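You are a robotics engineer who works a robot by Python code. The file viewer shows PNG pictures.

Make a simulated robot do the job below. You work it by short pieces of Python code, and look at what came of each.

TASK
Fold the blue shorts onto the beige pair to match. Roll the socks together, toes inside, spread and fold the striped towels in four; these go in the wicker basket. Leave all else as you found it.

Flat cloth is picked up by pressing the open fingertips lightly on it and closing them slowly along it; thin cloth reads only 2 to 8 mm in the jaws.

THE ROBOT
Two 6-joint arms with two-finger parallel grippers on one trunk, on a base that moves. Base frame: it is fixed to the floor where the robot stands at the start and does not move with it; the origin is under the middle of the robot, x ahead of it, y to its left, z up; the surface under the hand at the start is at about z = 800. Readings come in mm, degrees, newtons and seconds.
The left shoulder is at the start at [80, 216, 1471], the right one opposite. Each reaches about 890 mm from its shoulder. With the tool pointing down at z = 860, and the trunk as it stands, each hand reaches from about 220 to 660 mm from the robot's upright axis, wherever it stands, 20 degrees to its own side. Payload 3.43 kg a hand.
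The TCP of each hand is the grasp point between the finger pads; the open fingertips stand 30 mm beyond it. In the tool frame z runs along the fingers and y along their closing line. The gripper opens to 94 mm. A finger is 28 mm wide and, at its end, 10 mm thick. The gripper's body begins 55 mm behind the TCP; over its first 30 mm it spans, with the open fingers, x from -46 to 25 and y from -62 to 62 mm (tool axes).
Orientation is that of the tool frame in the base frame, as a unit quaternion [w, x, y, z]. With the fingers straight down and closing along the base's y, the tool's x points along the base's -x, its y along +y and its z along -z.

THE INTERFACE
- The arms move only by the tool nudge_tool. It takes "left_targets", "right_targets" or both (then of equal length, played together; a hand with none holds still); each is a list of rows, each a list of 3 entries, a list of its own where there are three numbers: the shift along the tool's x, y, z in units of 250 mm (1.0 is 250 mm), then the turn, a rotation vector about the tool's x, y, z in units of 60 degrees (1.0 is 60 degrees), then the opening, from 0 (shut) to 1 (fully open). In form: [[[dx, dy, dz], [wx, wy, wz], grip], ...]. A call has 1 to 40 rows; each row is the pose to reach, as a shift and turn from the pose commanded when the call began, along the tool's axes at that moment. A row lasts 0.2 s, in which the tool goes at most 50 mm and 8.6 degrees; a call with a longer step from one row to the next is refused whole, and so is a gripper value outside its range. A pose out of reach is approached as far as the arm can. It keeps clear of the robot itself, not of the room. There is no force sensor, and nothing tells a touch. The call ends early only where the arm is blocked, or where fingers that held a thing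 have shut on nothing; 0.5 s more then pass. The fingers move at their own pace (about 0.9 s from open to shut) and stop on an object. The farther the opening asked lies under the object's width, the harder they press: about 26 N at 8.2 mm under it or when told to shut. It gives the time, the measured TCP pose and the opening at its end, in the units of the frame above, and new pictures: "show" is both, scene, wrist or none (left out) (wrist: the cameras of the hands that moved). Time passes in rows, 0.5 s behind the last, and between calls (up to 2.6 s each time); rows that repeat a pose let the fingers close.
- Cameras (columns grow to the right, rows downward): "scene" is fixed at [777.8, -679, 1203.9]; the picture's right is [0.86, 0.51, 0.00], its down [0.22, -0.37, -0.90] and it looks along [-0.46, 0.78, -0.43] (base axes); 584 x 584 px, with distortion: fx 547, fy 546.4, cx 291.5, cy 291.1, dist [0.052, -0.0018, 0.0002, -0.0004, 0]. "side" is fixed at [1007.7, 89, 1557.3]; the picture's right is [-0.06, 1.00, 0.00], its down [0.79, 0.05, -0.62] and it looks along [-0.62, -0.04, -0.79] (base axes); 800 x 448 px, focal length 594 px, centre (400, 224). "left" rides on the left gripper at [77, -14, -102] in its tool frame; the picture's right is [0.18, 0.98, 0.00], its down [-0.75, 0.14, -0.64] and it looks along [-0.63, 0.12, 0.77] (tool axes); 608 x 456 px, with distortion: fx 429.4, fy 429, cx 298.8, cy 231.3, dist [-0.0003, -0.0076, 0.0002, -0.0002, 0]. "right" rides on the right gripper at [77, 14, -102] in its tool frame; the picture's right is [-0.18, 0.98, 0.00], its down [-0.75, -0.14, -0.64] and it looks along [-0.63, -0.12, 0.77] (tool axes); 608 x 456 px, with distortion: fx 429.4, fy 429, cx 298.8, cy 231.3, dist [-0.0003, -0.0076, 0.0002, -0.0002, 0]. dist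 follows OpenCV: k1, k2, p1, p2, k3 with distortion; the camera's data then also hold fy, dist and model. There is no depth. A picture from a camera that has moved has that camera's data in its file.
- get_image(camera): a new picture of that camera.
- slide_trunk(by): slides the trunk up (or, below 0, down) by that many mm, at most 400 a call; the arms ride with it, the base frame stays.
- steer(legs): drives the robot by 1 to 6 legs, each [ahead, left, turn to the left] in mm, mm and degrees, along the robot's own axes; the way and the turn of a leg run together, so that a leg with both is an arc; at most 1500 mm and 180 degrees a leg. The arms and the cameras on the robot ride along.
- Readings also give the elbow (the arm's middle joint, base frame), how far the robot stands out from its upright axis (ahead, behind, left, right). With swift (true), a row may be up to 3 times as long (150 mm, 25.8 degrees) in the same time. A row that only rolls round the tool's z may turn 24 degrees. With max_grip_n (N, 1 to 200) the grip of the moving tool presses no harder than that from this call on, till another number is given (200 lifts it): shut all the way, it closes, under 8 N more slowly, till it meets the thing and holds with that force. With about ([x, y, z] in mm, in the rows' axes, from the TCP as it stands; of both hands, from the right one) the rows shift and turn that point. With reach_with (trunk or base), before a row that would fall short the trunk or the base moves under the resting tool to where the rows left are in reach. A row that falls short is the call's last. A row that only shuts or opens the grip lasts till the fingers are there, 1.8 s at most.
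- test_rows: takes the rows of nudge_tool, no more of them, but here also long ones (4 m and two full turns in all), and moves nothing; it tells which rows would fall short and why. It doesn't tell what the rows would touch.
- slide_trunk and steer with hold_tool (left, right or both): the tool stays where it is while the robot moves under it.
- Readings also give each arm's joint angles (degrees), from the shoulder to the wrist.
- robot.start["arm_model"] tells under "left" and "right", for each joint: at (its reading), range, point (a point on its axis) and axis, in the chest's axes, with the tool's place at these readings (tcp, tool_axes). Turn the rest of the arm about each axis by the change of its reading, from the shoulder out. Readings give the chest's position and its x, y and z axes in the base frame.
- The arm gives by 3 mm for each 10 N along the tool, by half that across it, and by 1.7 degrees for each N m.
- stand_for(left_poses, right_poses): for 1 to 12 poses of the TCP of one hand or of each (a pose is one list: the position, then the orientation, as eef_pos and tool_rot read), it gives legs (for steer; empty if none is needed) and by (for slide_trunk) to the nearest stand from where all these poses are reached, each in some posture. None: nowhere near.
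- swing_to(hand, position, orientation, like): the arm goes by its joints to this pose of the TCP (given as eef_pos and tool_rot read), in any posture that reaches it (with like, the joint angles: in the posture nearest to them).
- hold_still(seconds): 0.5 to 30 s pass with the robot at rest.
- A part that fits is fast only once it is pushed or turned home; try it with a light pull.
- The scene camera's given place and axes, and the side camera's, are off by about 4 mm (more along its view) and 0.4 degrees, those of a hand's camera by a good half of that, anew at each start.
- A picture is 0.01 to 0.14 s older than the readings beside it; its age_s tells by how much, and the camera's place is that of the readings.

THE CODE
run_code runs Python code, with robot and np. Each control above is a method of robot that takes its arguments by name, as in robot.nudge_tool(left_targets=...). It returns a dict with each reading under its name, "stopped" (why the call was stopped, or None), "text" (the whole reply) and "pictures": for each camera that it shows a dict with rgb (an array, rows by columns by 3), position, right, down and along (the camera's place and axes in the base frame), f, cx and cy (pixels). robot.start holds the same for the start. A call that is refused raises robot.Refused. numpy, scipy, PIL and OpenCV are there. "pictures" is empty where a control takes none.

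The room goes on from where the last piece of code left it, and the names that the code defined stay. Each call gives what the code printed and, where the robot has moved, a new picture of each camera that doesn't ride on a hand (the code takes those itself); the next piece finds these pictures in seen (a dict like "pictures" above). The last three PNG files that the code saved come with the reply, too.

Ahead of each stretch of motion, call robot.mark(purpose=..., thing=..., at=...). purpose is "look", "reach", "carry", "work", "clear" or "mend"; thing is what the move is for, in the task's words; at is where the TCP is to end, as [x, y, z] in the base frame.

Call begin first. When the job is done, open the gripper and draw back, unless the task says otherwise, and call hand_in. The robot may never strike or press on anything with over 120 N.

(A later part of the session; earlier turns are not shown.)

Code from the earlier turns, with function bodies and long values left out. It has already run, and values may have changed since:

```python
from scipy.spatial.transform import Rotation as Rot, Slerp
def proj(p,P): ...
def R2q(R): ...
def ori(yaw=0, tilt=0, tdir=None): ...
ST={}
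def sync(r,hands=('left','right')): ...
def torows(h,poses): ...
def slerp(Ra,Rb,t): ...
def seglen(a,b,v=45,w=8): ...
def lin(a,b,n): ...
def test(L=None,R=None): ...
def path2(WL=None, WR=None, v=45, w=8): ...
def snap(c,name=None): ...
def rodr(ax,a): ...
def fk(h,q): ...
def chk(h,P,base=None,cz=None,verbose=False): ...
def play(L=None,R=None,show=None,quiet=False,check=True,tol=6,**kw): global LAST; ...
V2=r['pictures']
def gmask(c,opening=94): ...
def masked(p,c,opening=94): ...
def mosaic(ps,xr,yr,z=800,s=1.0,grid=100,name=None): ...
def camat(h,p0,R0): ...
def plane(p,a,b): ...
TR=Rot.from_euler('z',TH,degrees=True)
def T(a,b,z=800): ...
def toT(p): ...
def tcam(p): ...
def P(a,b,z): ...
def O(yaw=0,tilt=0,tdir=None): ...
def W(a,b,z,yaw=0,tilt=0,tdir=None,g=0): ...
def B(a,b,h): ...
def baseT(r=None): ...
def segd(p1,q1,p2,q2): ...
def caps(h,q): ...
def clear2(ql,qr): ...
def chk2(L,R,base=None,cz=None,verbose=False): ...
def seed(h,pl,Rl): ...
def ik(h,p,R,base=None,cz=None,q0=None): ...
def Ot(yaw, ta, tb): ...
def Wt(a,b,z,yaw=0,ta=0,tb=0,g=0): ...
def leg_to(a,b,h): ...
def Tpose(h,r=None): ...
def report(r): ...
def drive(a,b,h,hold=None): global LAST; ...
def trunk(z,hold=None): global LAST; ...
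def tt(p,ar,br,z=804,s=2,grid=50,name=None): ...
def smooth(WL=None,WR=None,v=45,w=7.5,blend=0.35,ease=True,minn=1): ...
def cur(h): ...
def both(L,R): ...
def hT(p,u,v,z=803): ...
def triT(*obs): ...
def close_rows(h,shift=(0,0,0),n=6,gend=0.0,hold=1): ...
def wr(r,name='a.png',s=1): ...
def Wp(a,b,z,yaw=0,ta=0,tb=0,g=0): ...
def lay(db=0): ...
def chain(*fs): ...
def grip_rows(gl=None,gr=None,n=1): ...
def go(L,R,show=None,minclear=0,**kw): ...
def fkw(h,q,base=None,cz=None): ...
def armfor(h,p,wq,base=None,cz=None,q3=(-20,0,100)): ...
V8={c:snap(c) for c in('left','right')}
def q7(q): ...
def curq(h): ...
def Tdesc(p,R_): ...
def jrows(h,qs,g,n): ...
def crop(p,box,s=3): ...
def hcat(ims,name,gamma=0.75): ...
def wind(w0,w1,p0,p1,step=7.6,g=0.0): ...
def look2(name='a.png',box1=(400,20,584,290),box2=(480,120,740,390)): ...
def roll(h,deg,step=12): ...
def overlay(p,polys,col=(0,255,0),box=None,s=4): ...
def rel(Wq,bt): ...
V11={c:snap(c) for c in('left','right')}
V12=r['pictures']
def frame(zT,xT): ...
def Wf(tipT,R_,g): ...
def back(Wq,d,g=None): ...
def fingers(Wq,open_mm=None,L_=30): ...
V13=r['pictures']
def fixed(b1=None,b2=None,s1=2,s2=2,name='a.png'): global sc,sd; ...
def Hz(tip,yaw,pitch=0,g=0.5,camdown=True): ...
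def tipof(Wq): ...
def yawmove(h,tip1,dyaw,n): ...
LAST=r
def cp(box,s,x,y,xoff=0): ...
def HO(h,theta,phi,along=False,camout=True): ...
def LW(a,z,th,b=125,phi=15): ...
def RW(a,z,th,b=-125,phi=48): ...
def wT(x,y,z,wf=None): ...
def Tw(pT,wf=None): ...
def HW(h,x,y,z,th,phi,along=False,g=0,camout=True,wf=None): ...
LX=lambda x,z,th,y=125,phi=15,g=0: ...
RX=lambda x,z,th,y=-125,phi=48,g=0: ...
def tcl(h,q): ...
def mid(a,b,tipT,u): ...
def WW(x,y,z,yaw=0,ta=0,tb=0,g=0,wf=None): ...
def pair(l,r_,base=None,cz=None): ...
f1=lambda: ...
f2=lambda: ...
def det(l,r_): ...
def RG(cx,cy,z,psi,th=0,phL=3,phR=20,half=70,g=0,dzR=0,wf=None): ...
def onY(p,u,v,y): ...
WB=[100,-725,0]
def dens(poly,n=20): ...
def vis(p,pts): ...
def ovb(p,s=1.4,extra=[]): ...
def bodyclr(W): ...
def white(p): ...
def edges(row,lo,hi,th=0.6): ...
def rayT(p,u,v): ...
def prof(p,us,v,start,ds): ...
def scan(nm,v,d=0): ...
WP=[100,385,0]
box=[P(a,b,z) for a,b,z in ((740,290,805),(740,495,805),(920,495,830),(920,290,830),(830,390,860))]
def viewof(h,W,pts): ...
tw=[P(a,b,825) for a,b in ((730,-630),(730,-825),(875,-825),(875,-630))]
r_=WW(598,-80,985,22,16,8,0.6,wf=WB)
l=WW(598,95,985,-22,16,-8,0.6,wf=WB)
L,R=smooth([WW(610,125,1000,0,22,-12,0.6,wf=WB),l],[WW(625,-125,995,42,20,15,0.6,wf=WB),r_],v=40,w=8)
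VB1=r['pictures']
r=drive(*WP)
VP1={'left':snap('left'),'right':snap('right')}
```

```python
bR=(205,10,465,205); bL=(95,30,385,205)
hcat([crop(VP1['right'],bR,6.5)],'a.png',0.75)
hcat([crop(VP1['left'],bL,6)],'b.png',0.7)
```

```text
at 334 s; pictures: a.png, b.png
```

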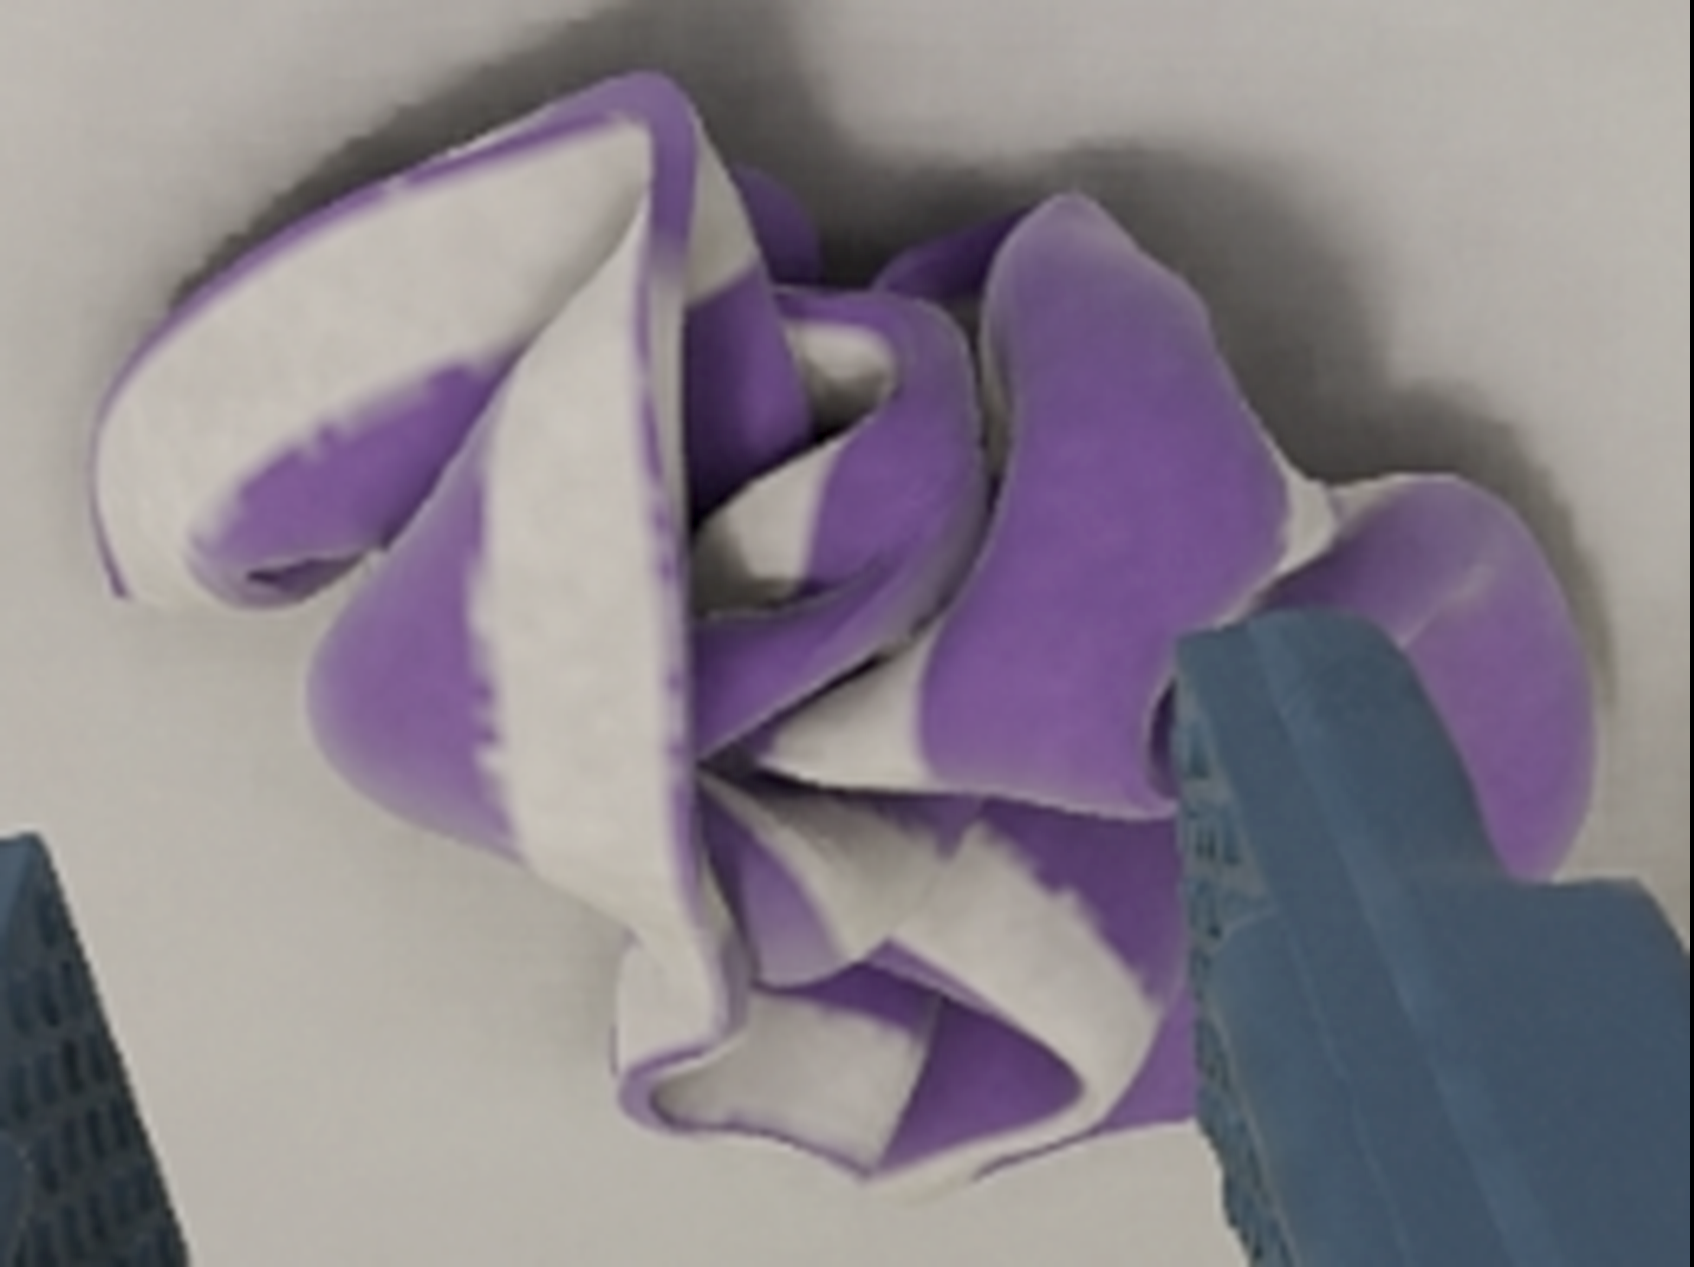

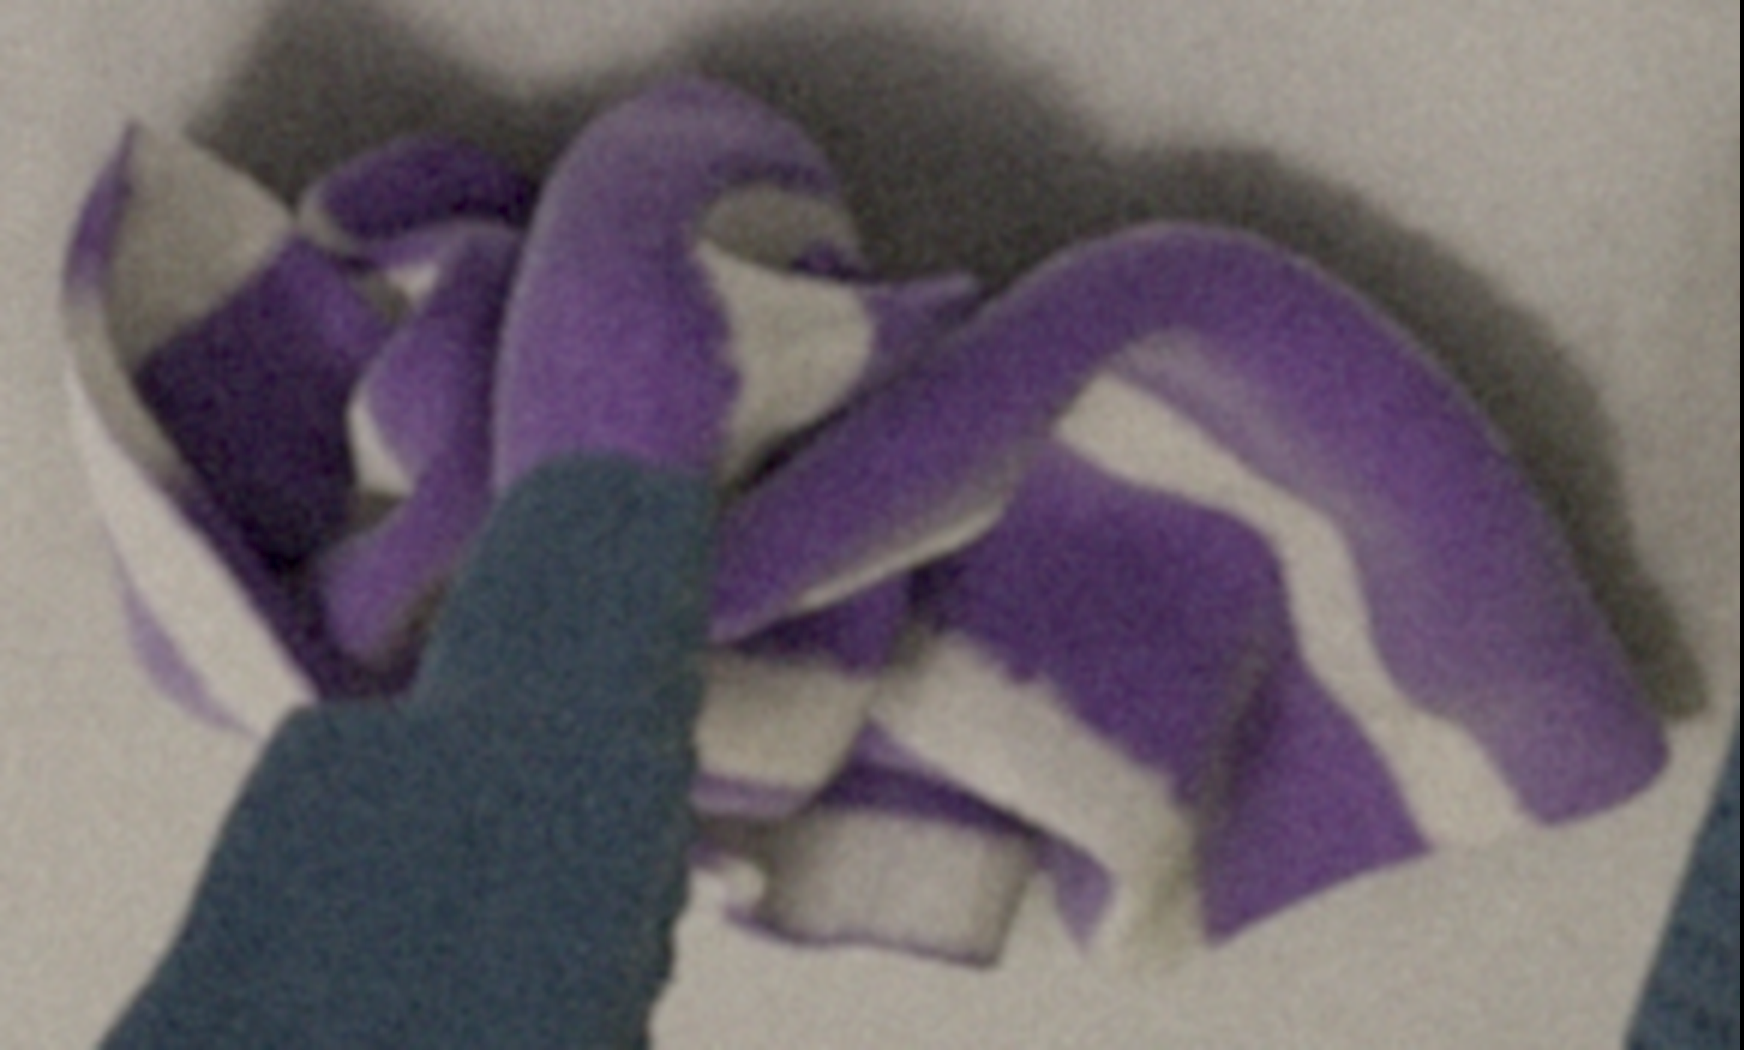

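```python
pl,pr=VP1['left'],VP1['right']
cL=lambda x,y:(pl,*cp(bL,6,x,y)); cR=lambda x,y:(pr,*cp(bR,6.5,x,y))
for nm,a_,b_ in (('Cb',(997,965),(868,1178)),('Cb stripe low',(1035,845),(930,1030)),('flap mid top',(805,943),(720,1130)),('flap right end',(727,912),(630,1100)),('apex',(130,125),(655,75)),('apex stripe low',(292,228),(760,265)),('arch',(1110,885),(1085,1090)),('arch kink',(868,722),(888,940)),('hem mid',(70,300),(660,270))):
    X,res=triT(cL(*a_),cR(*b_)); print(nm,np.round(X),res)
p11=V11['left']; p2=V2['left']
hcat([crop(p11,(255,190,395,305),6.5),crop(p2,(300,0,440,115),6.5)],'a.png',0.75)
```

```text
Cb [880. 403. 847.] [0.9 0.9]
Cb stripe low [868. 410. 832.] [2.7 2.7]
flap mid top [867. 377. 852.] [0.8 0.8]
flap right end [865. 365. 848.] [0.4 0.4]
apex [733. 339. 833.] [1.6 1.6]
apex stripe low [748. 353. 837.] [0.5 0.5]
arch [857. 427. 850.] [2.7 2.7]
arch kink [839. 395. 838.] [1.4 1.4]
hem mid [737. 338. 859.] [1.7 1.7]
at 334 s; pictures: a.png
```

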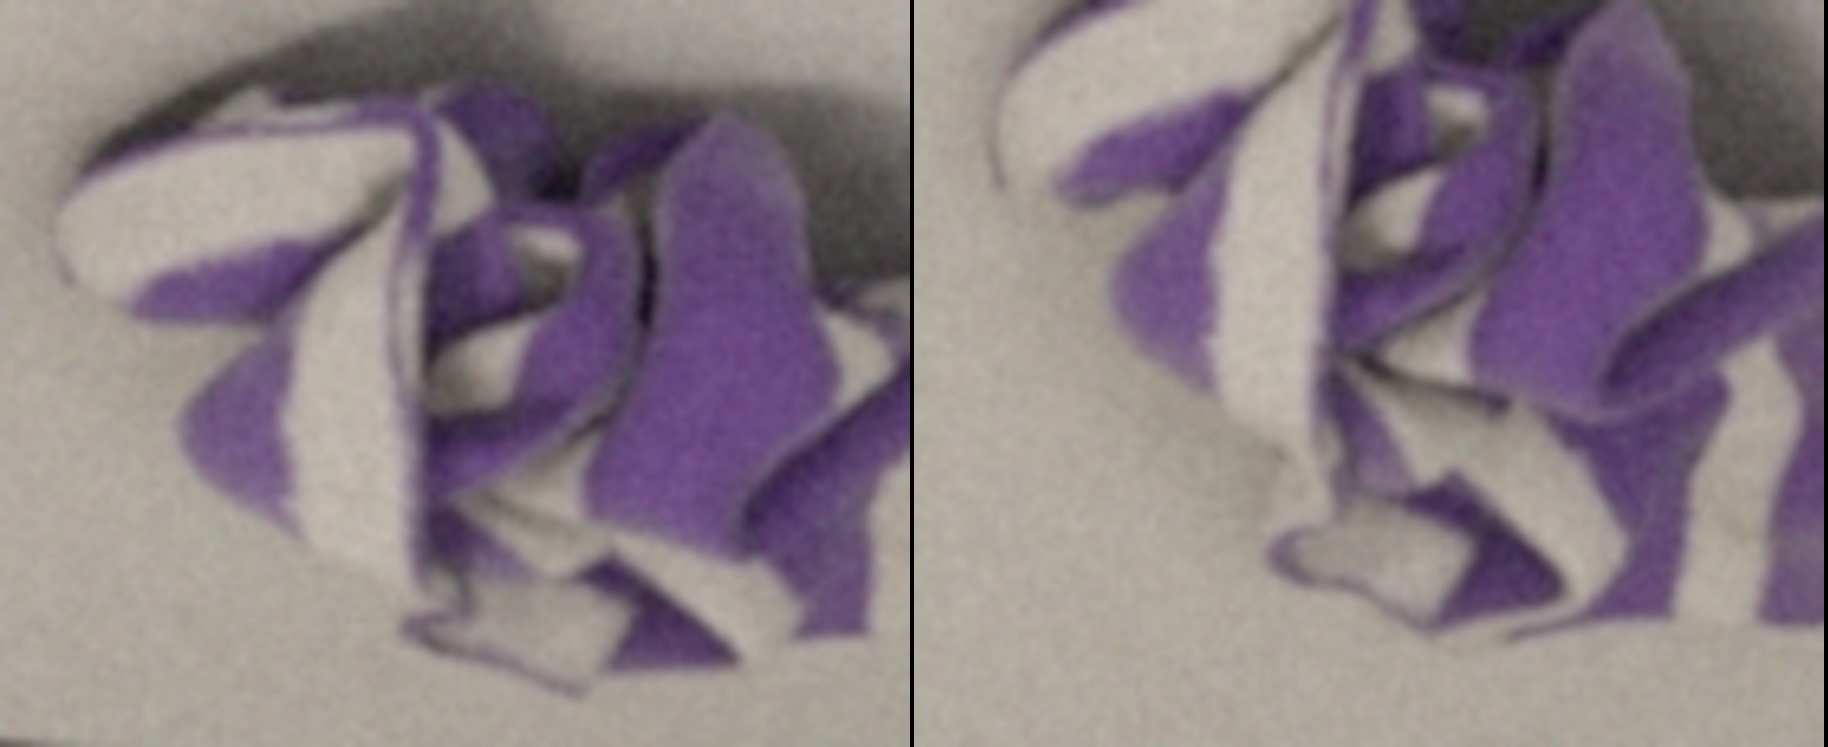

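```python
c11=lambda x,y:(p11,*cp((255,190),6.5,x,y)); c2=lambda x,y:(p2,*cp((300,0),6.5,x,y,914))
for nm,obs in (('Cb',[cL(997,965),cR(868,1178),c11(583,692),c2(1432,630)]),('Ca',[cR(120,597),c2(1003,190)]),('Ca3',[cR(120,597),c2(1003,190),c11(75,285)]),('hem left',[cR(92,450),c11(55,235),c2(992,135)]),('purple end',[cR(190,545),c11(135,305),c2(1060,188)]),('apex in',[cR(630,122),c11(405,130)]),('purple tip',[cR(490,372),c11(315,243),c2(1255,95)])):
    X,res=triT(*obs); print(nm,np.round(X),res)
for z in (810,830,850): print(z,[np.round(hT(*cR(*q),z)[:2]) for q in ((120,597),(92,450),(200,280),(395,185),(640,80),(190,545),(260,600))])
print(toT(np.array(pr['position'])),toT(np.array(pl['position'])))
# any view of the heap from the right side?
for nm in ('V12','V13','V8'):
    for h in ('left','right'):
        p=globals()[nm][h]; print(nm,h,np.round(proj(p,P(780,300,830))))
```

```text
Cb [881. 402. 846.] [0.8 1.7 2.1 0.5]
Ca [820. 293. 813.] [1.1 1.1]
Ca3 [822. 293. 811.] [1.2 1.  0.3]
hem left [794. 287. 823.] [3.2 1.2 4. ]
purple end [796. 301. 833.] [1.5 1.2 2.1]
apex in [733. 335. 840.] [1.1 1.1]
purple tip [761. 327. 841.] [1.  0.9 0.4]
810 [array([822., 294.]), array([801., 289.]), array([777., 300.]), array([762., 319.]), array([746., 343.]), array([813., 302.]), array([820., 311.])]
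830 [array([805., 293.]), array([785., 289.]), array([763., 298.]), array([749., 317.]), array([734., 338.]), array([797., 300.]), array([803., 309.])]
850 [array([788., 292.]), array([770., 288.]), array([749., 297.]), array([737., 314.]), array([723., 334.]), array([780., 299.]), array([786., 307.])]
[ 585.7  281.4 1087.3] [ 586.5  520.8 1088. ]
V12 left [ 478. -235.]
V12 right [421. 325.]
V13 left [355. 119.]
V13 right [421. 320.]
V8 left [407. 259.]
V8 right [591. 238.]
at 334 s; pictures: none, as the robot has not moved
```

```python
hcat([crop(V8['left'],(330,180,500,330),3.5),crop(V13['left'],(280,40,480,200),3.3),crop(V8['right'],(500,160,608,310),3.5)],'a.png',0.75)
hcat([crop(V12['right'],(300,220,520,380),3.5),crop(V13['right'],(300,220,520,380),3.5)],'b.png',0.75)
```

```text
at 334 s; pictures: a.png, b.png
```

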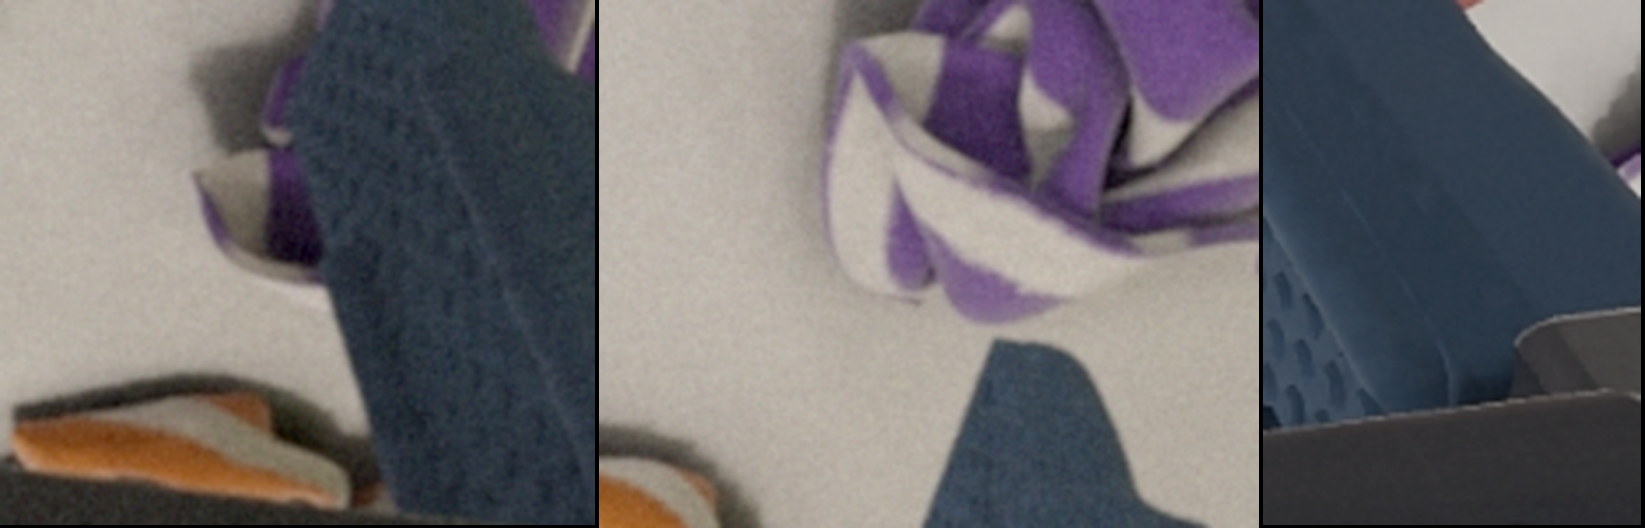

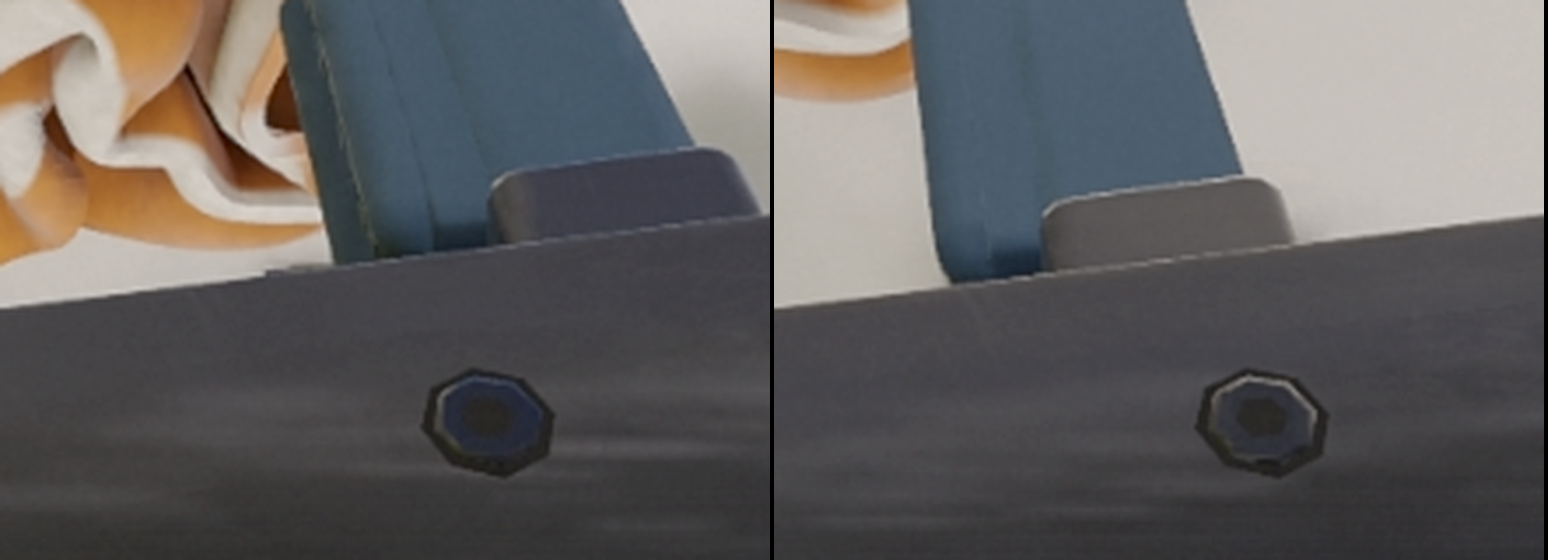

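```python
print([l for l in LAST['text'].split('\n') if 'trunk' in l or 'stands' in l])
def flapgrasp(tip,ndeg,th,ph,g):
    """closing direction ndeg (T, from +a); fingers swing by th toward it; lean ph away from the camera side; camera on the left of n"""
    n=np.array([np.cos(np.radians(ndeg)),np.sin(np.radians(ndeg)),0]); e=np.array([-n[1],n[0],0]); dn=np.array([0,0,-1.])
    z=dn*np.cos(np.radians(ph))-e*np.sin(np.radians(ph)); x=e*np.cos(np.radians(ph))+dn*np.sin(np.radians(ph))
    Rr=Rot.from_rotvec(TR.apply(-e)*np.radians(th))
    return Wf(tip,Rr*frame(z,x),g)
for cz in (1330,1300,1275,1250):
    for th,ph in ((15,20),(20,20),(25,20),(20,10)):
        G=flapgrasp([872,387,833],-20,th,ph,0.38); q,e,m,el=ik('left',G[0],G[1],None,cz); Gp=back(G,70,0.38); q2,e2,m2,_=ik('left',Gp[0],Gp[1],None,cz)
        print(cz,th,ph,np.round(q),round(e),round(m),round(el[2]),'pre',round(e2),round(m2),np.round(TR.inv().apply(G[1].apply([0,0,1])),2))
```

```text
['trunk travel left (down, up): [-757.0, 83.0]', 'stands out: [620.0, 380.0, 340.0, 340.0]']
1330 15 20 [ -11.   55.   27.   21.  -70. -106.] 54 25 1218 pre 21 27 [ 0.1 -0.4 -0.9]
1330 20 20 [ -11.   54.   27.   23.  -65. -109.] 40 25 1213 pre 1 10 [ 0.2 -0.4 -0.9]
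1330 25 20 [ -11.   49.   34.   25.  -62. -110.] 26 32 1187 pre 0 36 [ 0.3 -0.5 -0.8]
1330 20 10 [ -14.   53.   29.   12.  -63. -101.] 29 27 1210 pre 0 35 [ 0.3 -0.3 -0.9]
1300 15 20 [ -11.   57.   27.   21.  -72. -105.] 43 25 1202 pre 14 0 [ 0.1 -0.4 -0.9]
1300 20 20 [ -11.   55.   28.   23.  -68. -108.] 29 26 1192 pre 0 28 [ 0.2 -0.4 -0.9]
1300 25 20 [ -11.   65.    5.   30.  -52. -118.] 20 3 1118 pre 0 38 [ 0.3 -0.5 -0.8]
1300 20 10 [ -14.   53.   34.   12.  -67. -100.] 16 32 1177 pre 0 36 [ 0.3 -0.3 -0.9]
1275 15 20 [ -11.   59.   27.   21.  -74. -105.] 35 25 1188 pre 5 5 [ 0.1 -0.4 -0.9]
1275 20 20 [ -11.   55.   33.   23.  -72. -106.] 19 31 1165 pre 0 35 [ 0.2 -0.4 -0.9]
1275 25 20 [ -11.   67.    6.   29.  -54. -117.] 6 4 1131 pre 0 34 [ 0.3 -0.5 -0.8]
1275 20 10 [ -14.   63.   18.   13.  -62. -102.] 9 16 1187 pre 0 32 [ 0.3 -0.3 -0.9]
1250 15 20 [ -11.   61.   27.   22.  -76. -104.] 28 25 1175 pre 0 13 [ 0.1 -0.4 -0.9]
1250 20 20 [ -11.   71.    2.   26.  -59. -113.] 14 0 1109 pre 0 31 [ 0.2 -0.4 -0.9]
1250 25 20 [ -11.   61.   22.   27.  -64. -112.] 0 20 1108 pre 0 31 [ 0.3 -0.5 -0.8]
1250 20 10 [ -14.   67.   12.   14.  -61. -103.] 0 10 1144 pre 0 29 [ 0.3 -0.3 -0.9]
at 334 s; pictures: none, as the robot has not moved
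```

```python
for bt in ((102,330,-20),(102,330,-28),(102,345,-35)):
    for th,ph in ((15,20),(20,20),(25,20)):
        G=flapgrasp([872,387,833],-20,th,ph,0.38); q,e,m,el=ik('left',G[0],G[1],B(*bt),1425); Gp=back(G,70,0.38); q2,e2,m2,_=ik('left',Gp[0],Gp[1],B(*bt),1425)
        print(bt,th,ph,np.round(q),round(e),round(m),'pre',round(e2),round(m2))
```

```text
(102, 330, -20) 15 20 [  18.   42.   32.   24.  -67. -118.] 21 30 pre 0 36
(102, 330, -20) 20 20 [  18.   56.    2.   33.  -49. -132.] 12 0 pre 0 39
(102, 330, -20) 25 20 [  19.   49.   12.   36.  -50. -134.] 1 10 pre 0 41
(102, 330, -28) 15 20 [  28.   51.   12.   28.  -59. -126.] 2 10 pre 0 32
(102, 330, -28) 20 20 [  29.   41.   31.   29.  -63. -125.] 0 29 pre 0 34
(102, 330, -28) 25 20 [  29.   36.   39.   31.  -62. -127.] 0 37 pre 0 37
(102, 345, -35) 15 20 [  36.   40.   34.   26.  -69. -122.] 0 32 pre 0 29
(102, 345, -35) 20 20 [  36.   35.   42.   28.  -68. -123.] 0 40 pre 0 31
(102, 345, -35) 25 20 [  37.   31.   48.   31.  -66. -126.] 0 46 pre 0 34
at 334 s; pictures: none, as the robot has not moved
```

```python
G=flapgrasp([872,387,833],-20,18,20,0.38)
robot.mark(purpose='reach',thing='purple striped towel (corner)',at=[float(v) for v in G[0]])
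r=drive(102,350,-32,hold='left')
Gp=back(G,45,0.38)
M=flapgrasp([800,450,955],30,15,14,0.5)
print(np.degrees((ST['left'][1].inv()*M[1]).magnitude()),np.degrees((M[1].inv()*G[1]).magnitude()))
L,_=smooth([M,back(G,85,0.38),Gp],None,v=40,w=8.3)
print(len(L),chk2(*both(L,None)))
r=go(L,None,show='wrist',minclear=10)
pl2=r['pictures']['left']; VP2=r['pictures']
hcat([overlay(pl2,[[P(865,365,848),P(867,377,852),P(880,403,847),P(868,410,832)]]+list(fingers(G)),box=(120,0,500,300),s=3.5)],'a.png',1)
```

```text
left T[ 687.4  493.6 1013.9] z-axis [0.28, -0.14, -0.95] y-axis [0.38, 0.93, -0.02] grip 56.0 err [0. 0. 0.] j [38, 4, 120, 10, -108, -23]
right T[ 558.4  -35.  1013.6] z-axis [0.31, -0.03, -0.95] y-axis [0.17, 0.98, 0.03] grip 55.4 err [0. 0. 0.] j [-13, 21, 96, 4, -99, -8]
t 339.0 baseT [103.1 349.  -32. ] chest z 1425.1 stopped None
40.87231268323349 52.08367902816716
14 {'err': 0.0, 'marg': 8.8, 'arm': 313.1, 'trunk': 76.5, 'elbz': 1067.3}
14 rows {'err': 0.0, 'marg': 8.8, 'arm': 313.1, 'trunk': 76.5, 'elbz': 1067.3} every row is in reach
left T[860.4 418.4 900.6] z-axis [0.16, -0.42, -0.89] y-axis [0.89, -0.33, 0.31] grip 36.0 err [ 0.1 -0.2  0.6] j [34, 33, 54, 26, -78, -118]
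right T[ 558.3  -35.2 1013.6] z-axis [0.31, -0.03, -0.95] y-axis [0.17, 0.98, 0.03] grip 55.4 err [-0.2 -0.2  0. ] j [-13, 21, 96, 4, -99, -8]
t 342.3 baseT [103.1 349.  -32. ] chest z 1425.1 stopped None
at 342 s; pictures: scene, side, a.png
```

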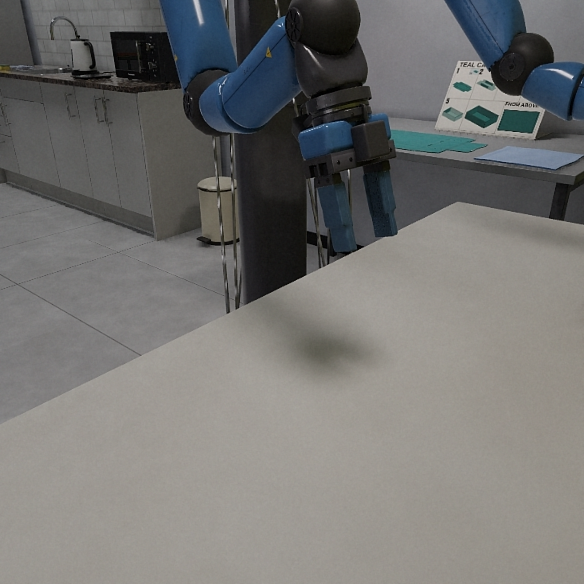

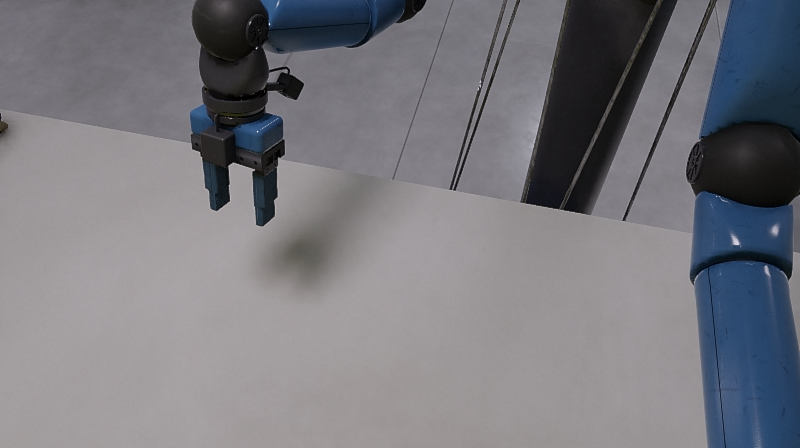

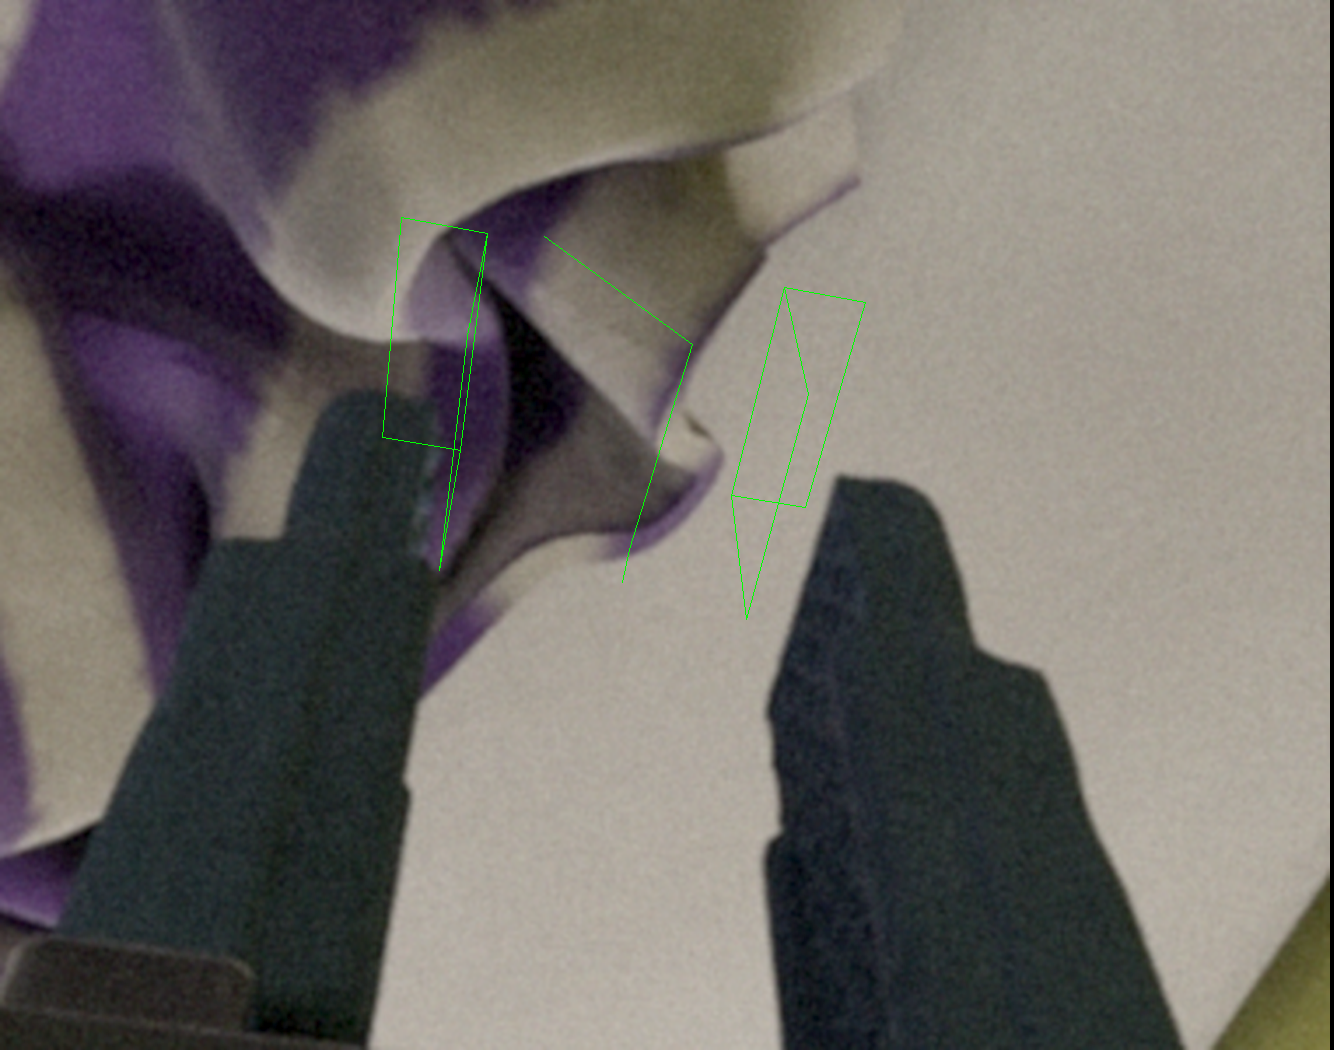

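```python
cN=lambda x,y:(pl2,*cp((120,0),3.5,x,y))
for nm,q in (('corner',(858,182)),('kink',(765,252)),('side end',(855,92)),('bend',(660,425)),('S',(720,455)),('stripe in',(545,255))):
    print(nm,[np.round(hT(*cN(*q),z)).tolist() for z in (805,815,825,835,845)])
# those rays in the earlier views
def rayline(q): return [P(*hT(*cN(*q),z)) for z in np.linspace(803,850,12)]
ims=[overlay(pr,[rayline((858,182)),rayline((765,252)),rayline((855,92))],box=(280,120,420,220),s=6.5),overlay(pl,[rayline((858,182)),rayline((765,252)),rayline((855,92))],box=(190,120,330,220),s=6.5)]
hcat(ims,'a.png',1)
hcat([crop(pl2,(0,0,608,330),2.6)],'b.png',0.7)
```

```text
corner [[912.0, 377.0, 805.0], [909.0, 387.0, 815.0], [906.0, 397.0, 825.0], [903.0, 406.0, 835.0], [900.0, 416.0, 845.0]]
kink [[898.0, 370.0, 805.0], [896.0, 380.0, 815.0], [894.0, 390.0, 825.0], [892.0, 401.0, 835.0], [890.0, 411.0, 845.0]]
side end [[912.0, 392.0, 805.0], [909.0, 401.0, 815.0], [906.0, 409.0, 825.0], [903.0, 418.0, 835.0], [900.0, 427.0, 845.0]]
bend [[878.0, 342.0, 805.0], [877.0, 353.0, 815.0], [876.0, 365.0, 825.0], [876.0, 377.0, 835.0], [875.0, 389.0, 845.0]]
S [[887.0, 330.0, 805.0], [885.0, 342.0, 815.0], [884.0, 355.0, 825.0], [883.0, 368.0, 835.0], [881.0, 381.0, 845.0]]
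stripe in [[868.0, 382.0, 805.0], [868.0, 391.0, 815.0], [868.0, 401.0, 825.0], [867.0, 410.0, 835.0], [867.0, 420.0, 845.0]]
at 342 s; pictures: a.png, b.png
```

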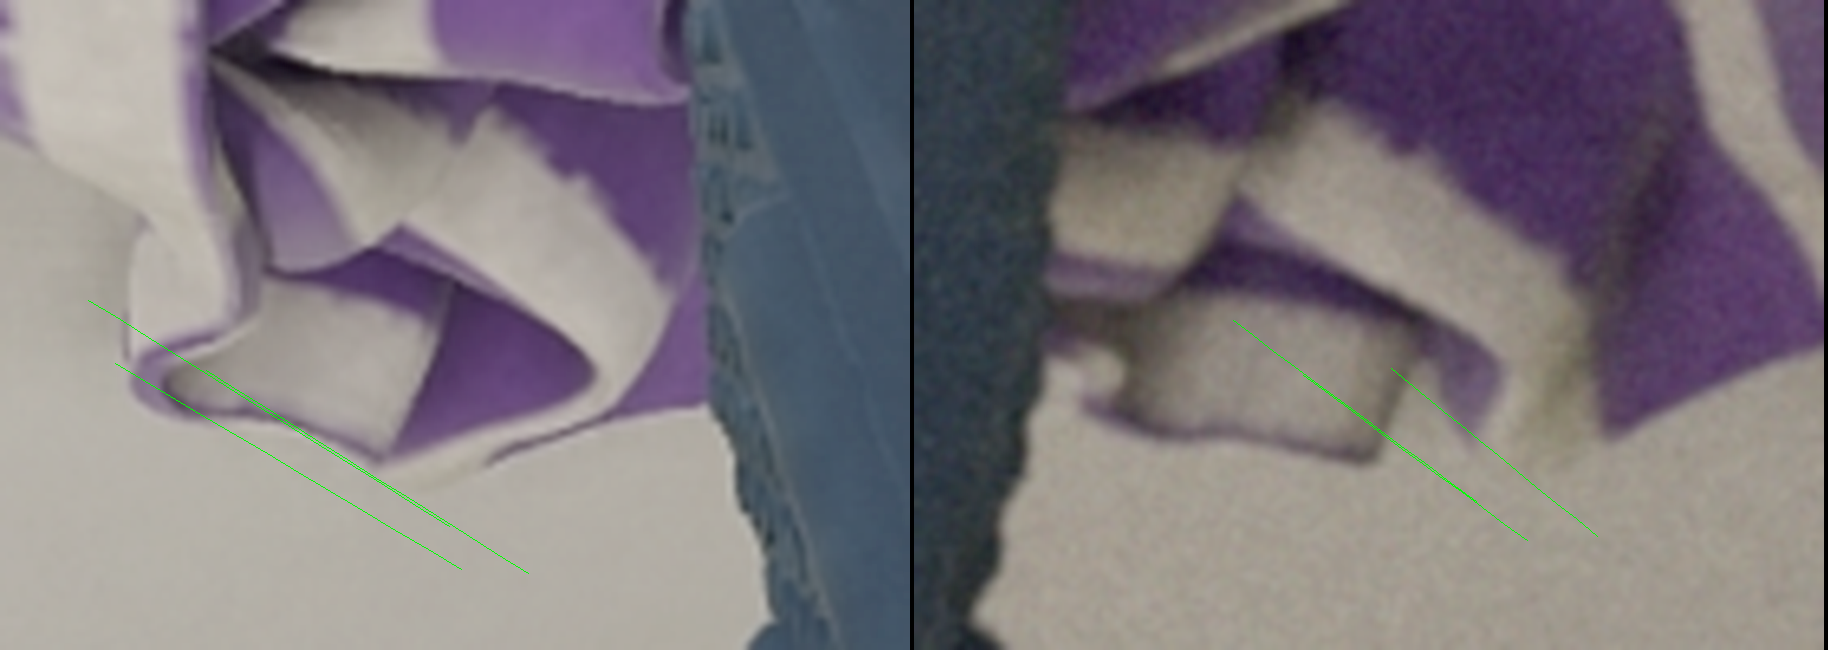

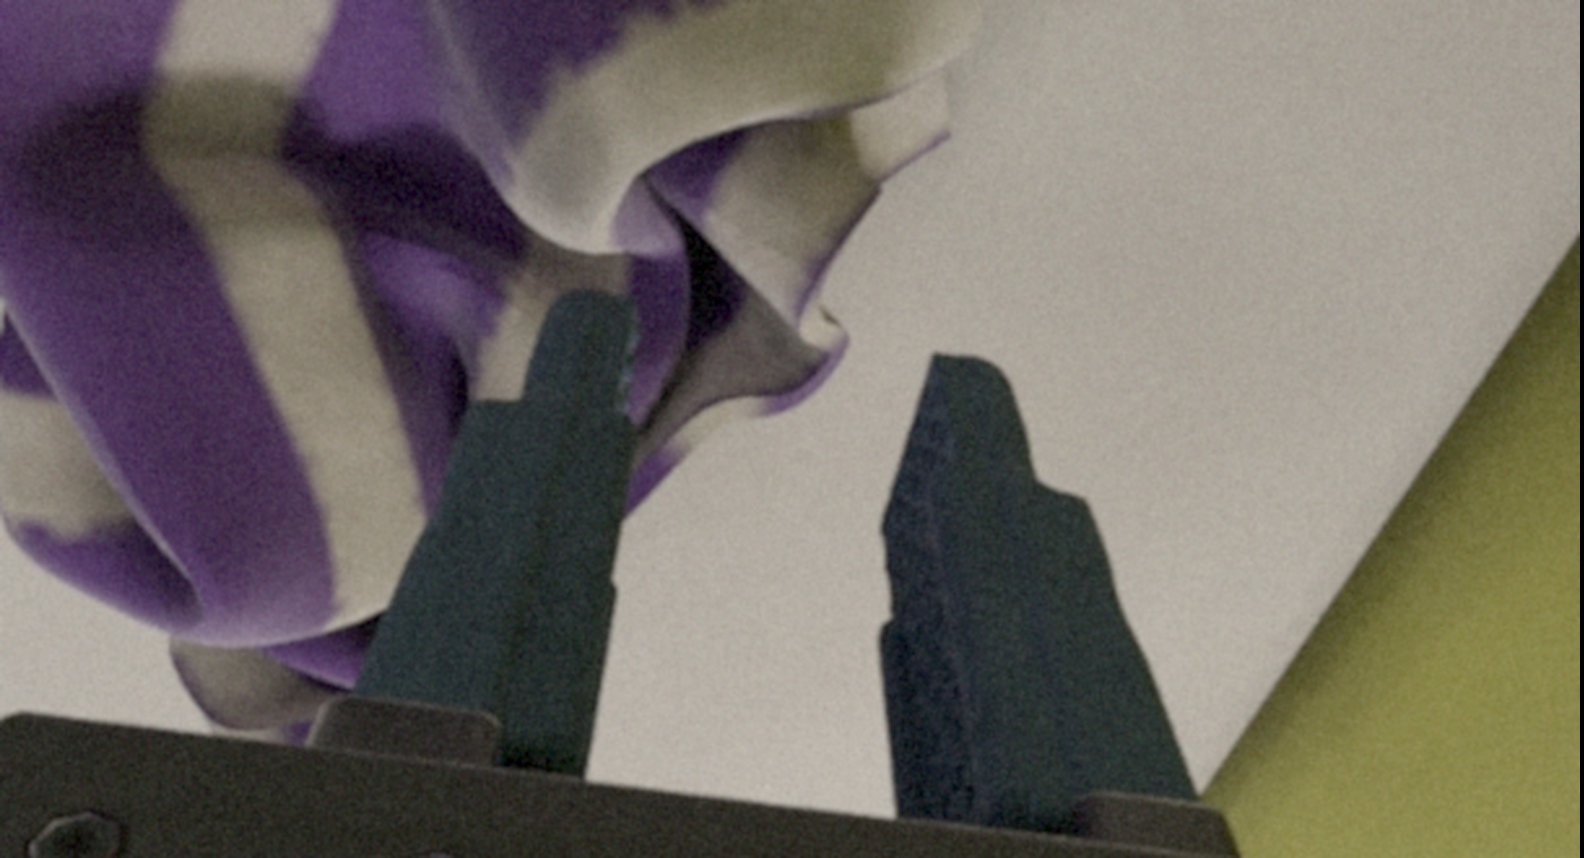

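```python
ims=[]
for tip,nd,th,ph,g in (([879,388,825],-28,20,14,0.33),([880,390,824],-35,22,8,0.33)):
    G=flapgrasp(tip,nd,th,ph,g); q,e,m,el=ik('left',G[0],G[1]); print(np.round(q),round(e),round(m),np.round(TR.inv().apply(G[1].apply([0,0,1])),2))
    ims.append(overlay(pl2,list(fingers(G)),box=(200,10,420,210),s=4))
hcat(ims,'a.png',1)
```

```text
[  30.   40.   33.   24.  -63. -128.] 0 31 [ 0.2 -0.4 -0.9]
[  30.   36.   39.   21.  -63. -132.] 0 37 [ 0.2 -0.3 -0.9]
at 342 s; pictures: a.png
```

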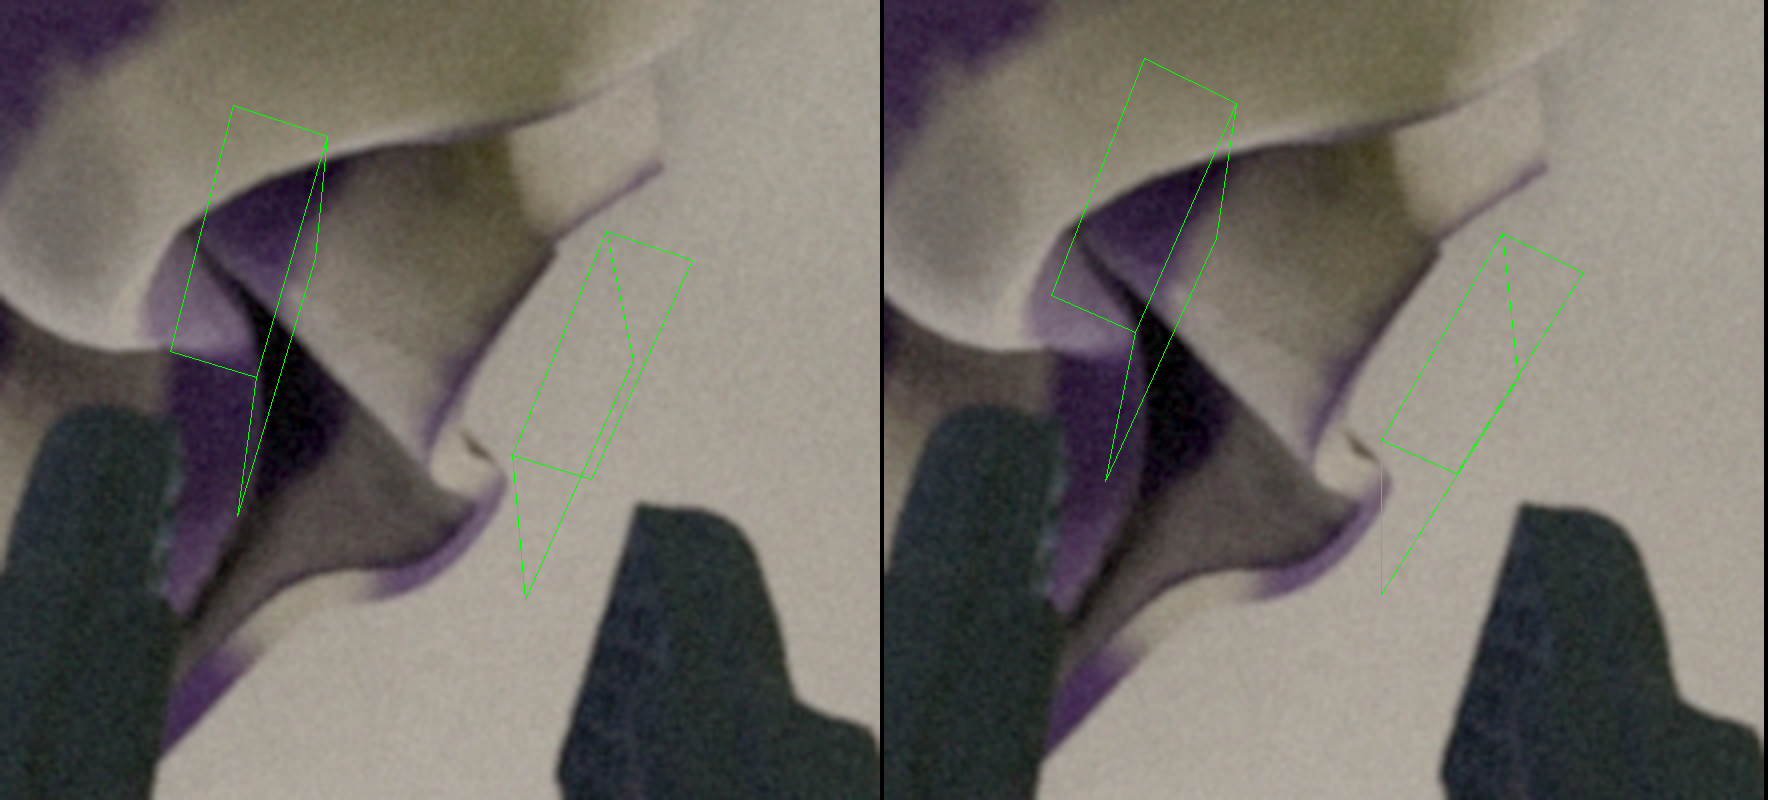

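```python
G=flapgrasp([879,386,825],-28,20,14,0.33)
L,R=chain(lambda:smooth([back(G,32,0.33),G],None,v=20,w=6),lambda:(close_rows('left',(0,0,0),5,hold=2),None))
r=go(L,None,show='wrist')
hcat([crop(r['pictures']['left'],(100,0,520,300),3)],'a.png',0.7)
```

```text
12 rows {'err': 0.1, 'marg': 16.1, 'arm': 313.1, 'trunk': 76.5, 'elbz': 1099.9} every row is in reach
left T[873.1 397.3 852.7] z-axis [0.18, -0.37, -0.91] y-axis [0.83, -0.44, 0.34] grip 2.8 err [-0.5  0.2  0.3] j [30, 39, 34, 24, -63, -128]
right T[ 558.1  -35.1 1013.7] z-axis [0.31, -0.03, -0.95] y-axis [0.17, 0.98, 0.03] grip 55.4 err [-0.3 -0.2  0.1] j [-13, 21, 96, 4, -99, -8]
t 350.5 baseT [103. 349. -32.] chest z 1425.1 stopped None
at 351 s; pictures: scene, side, a.png
```

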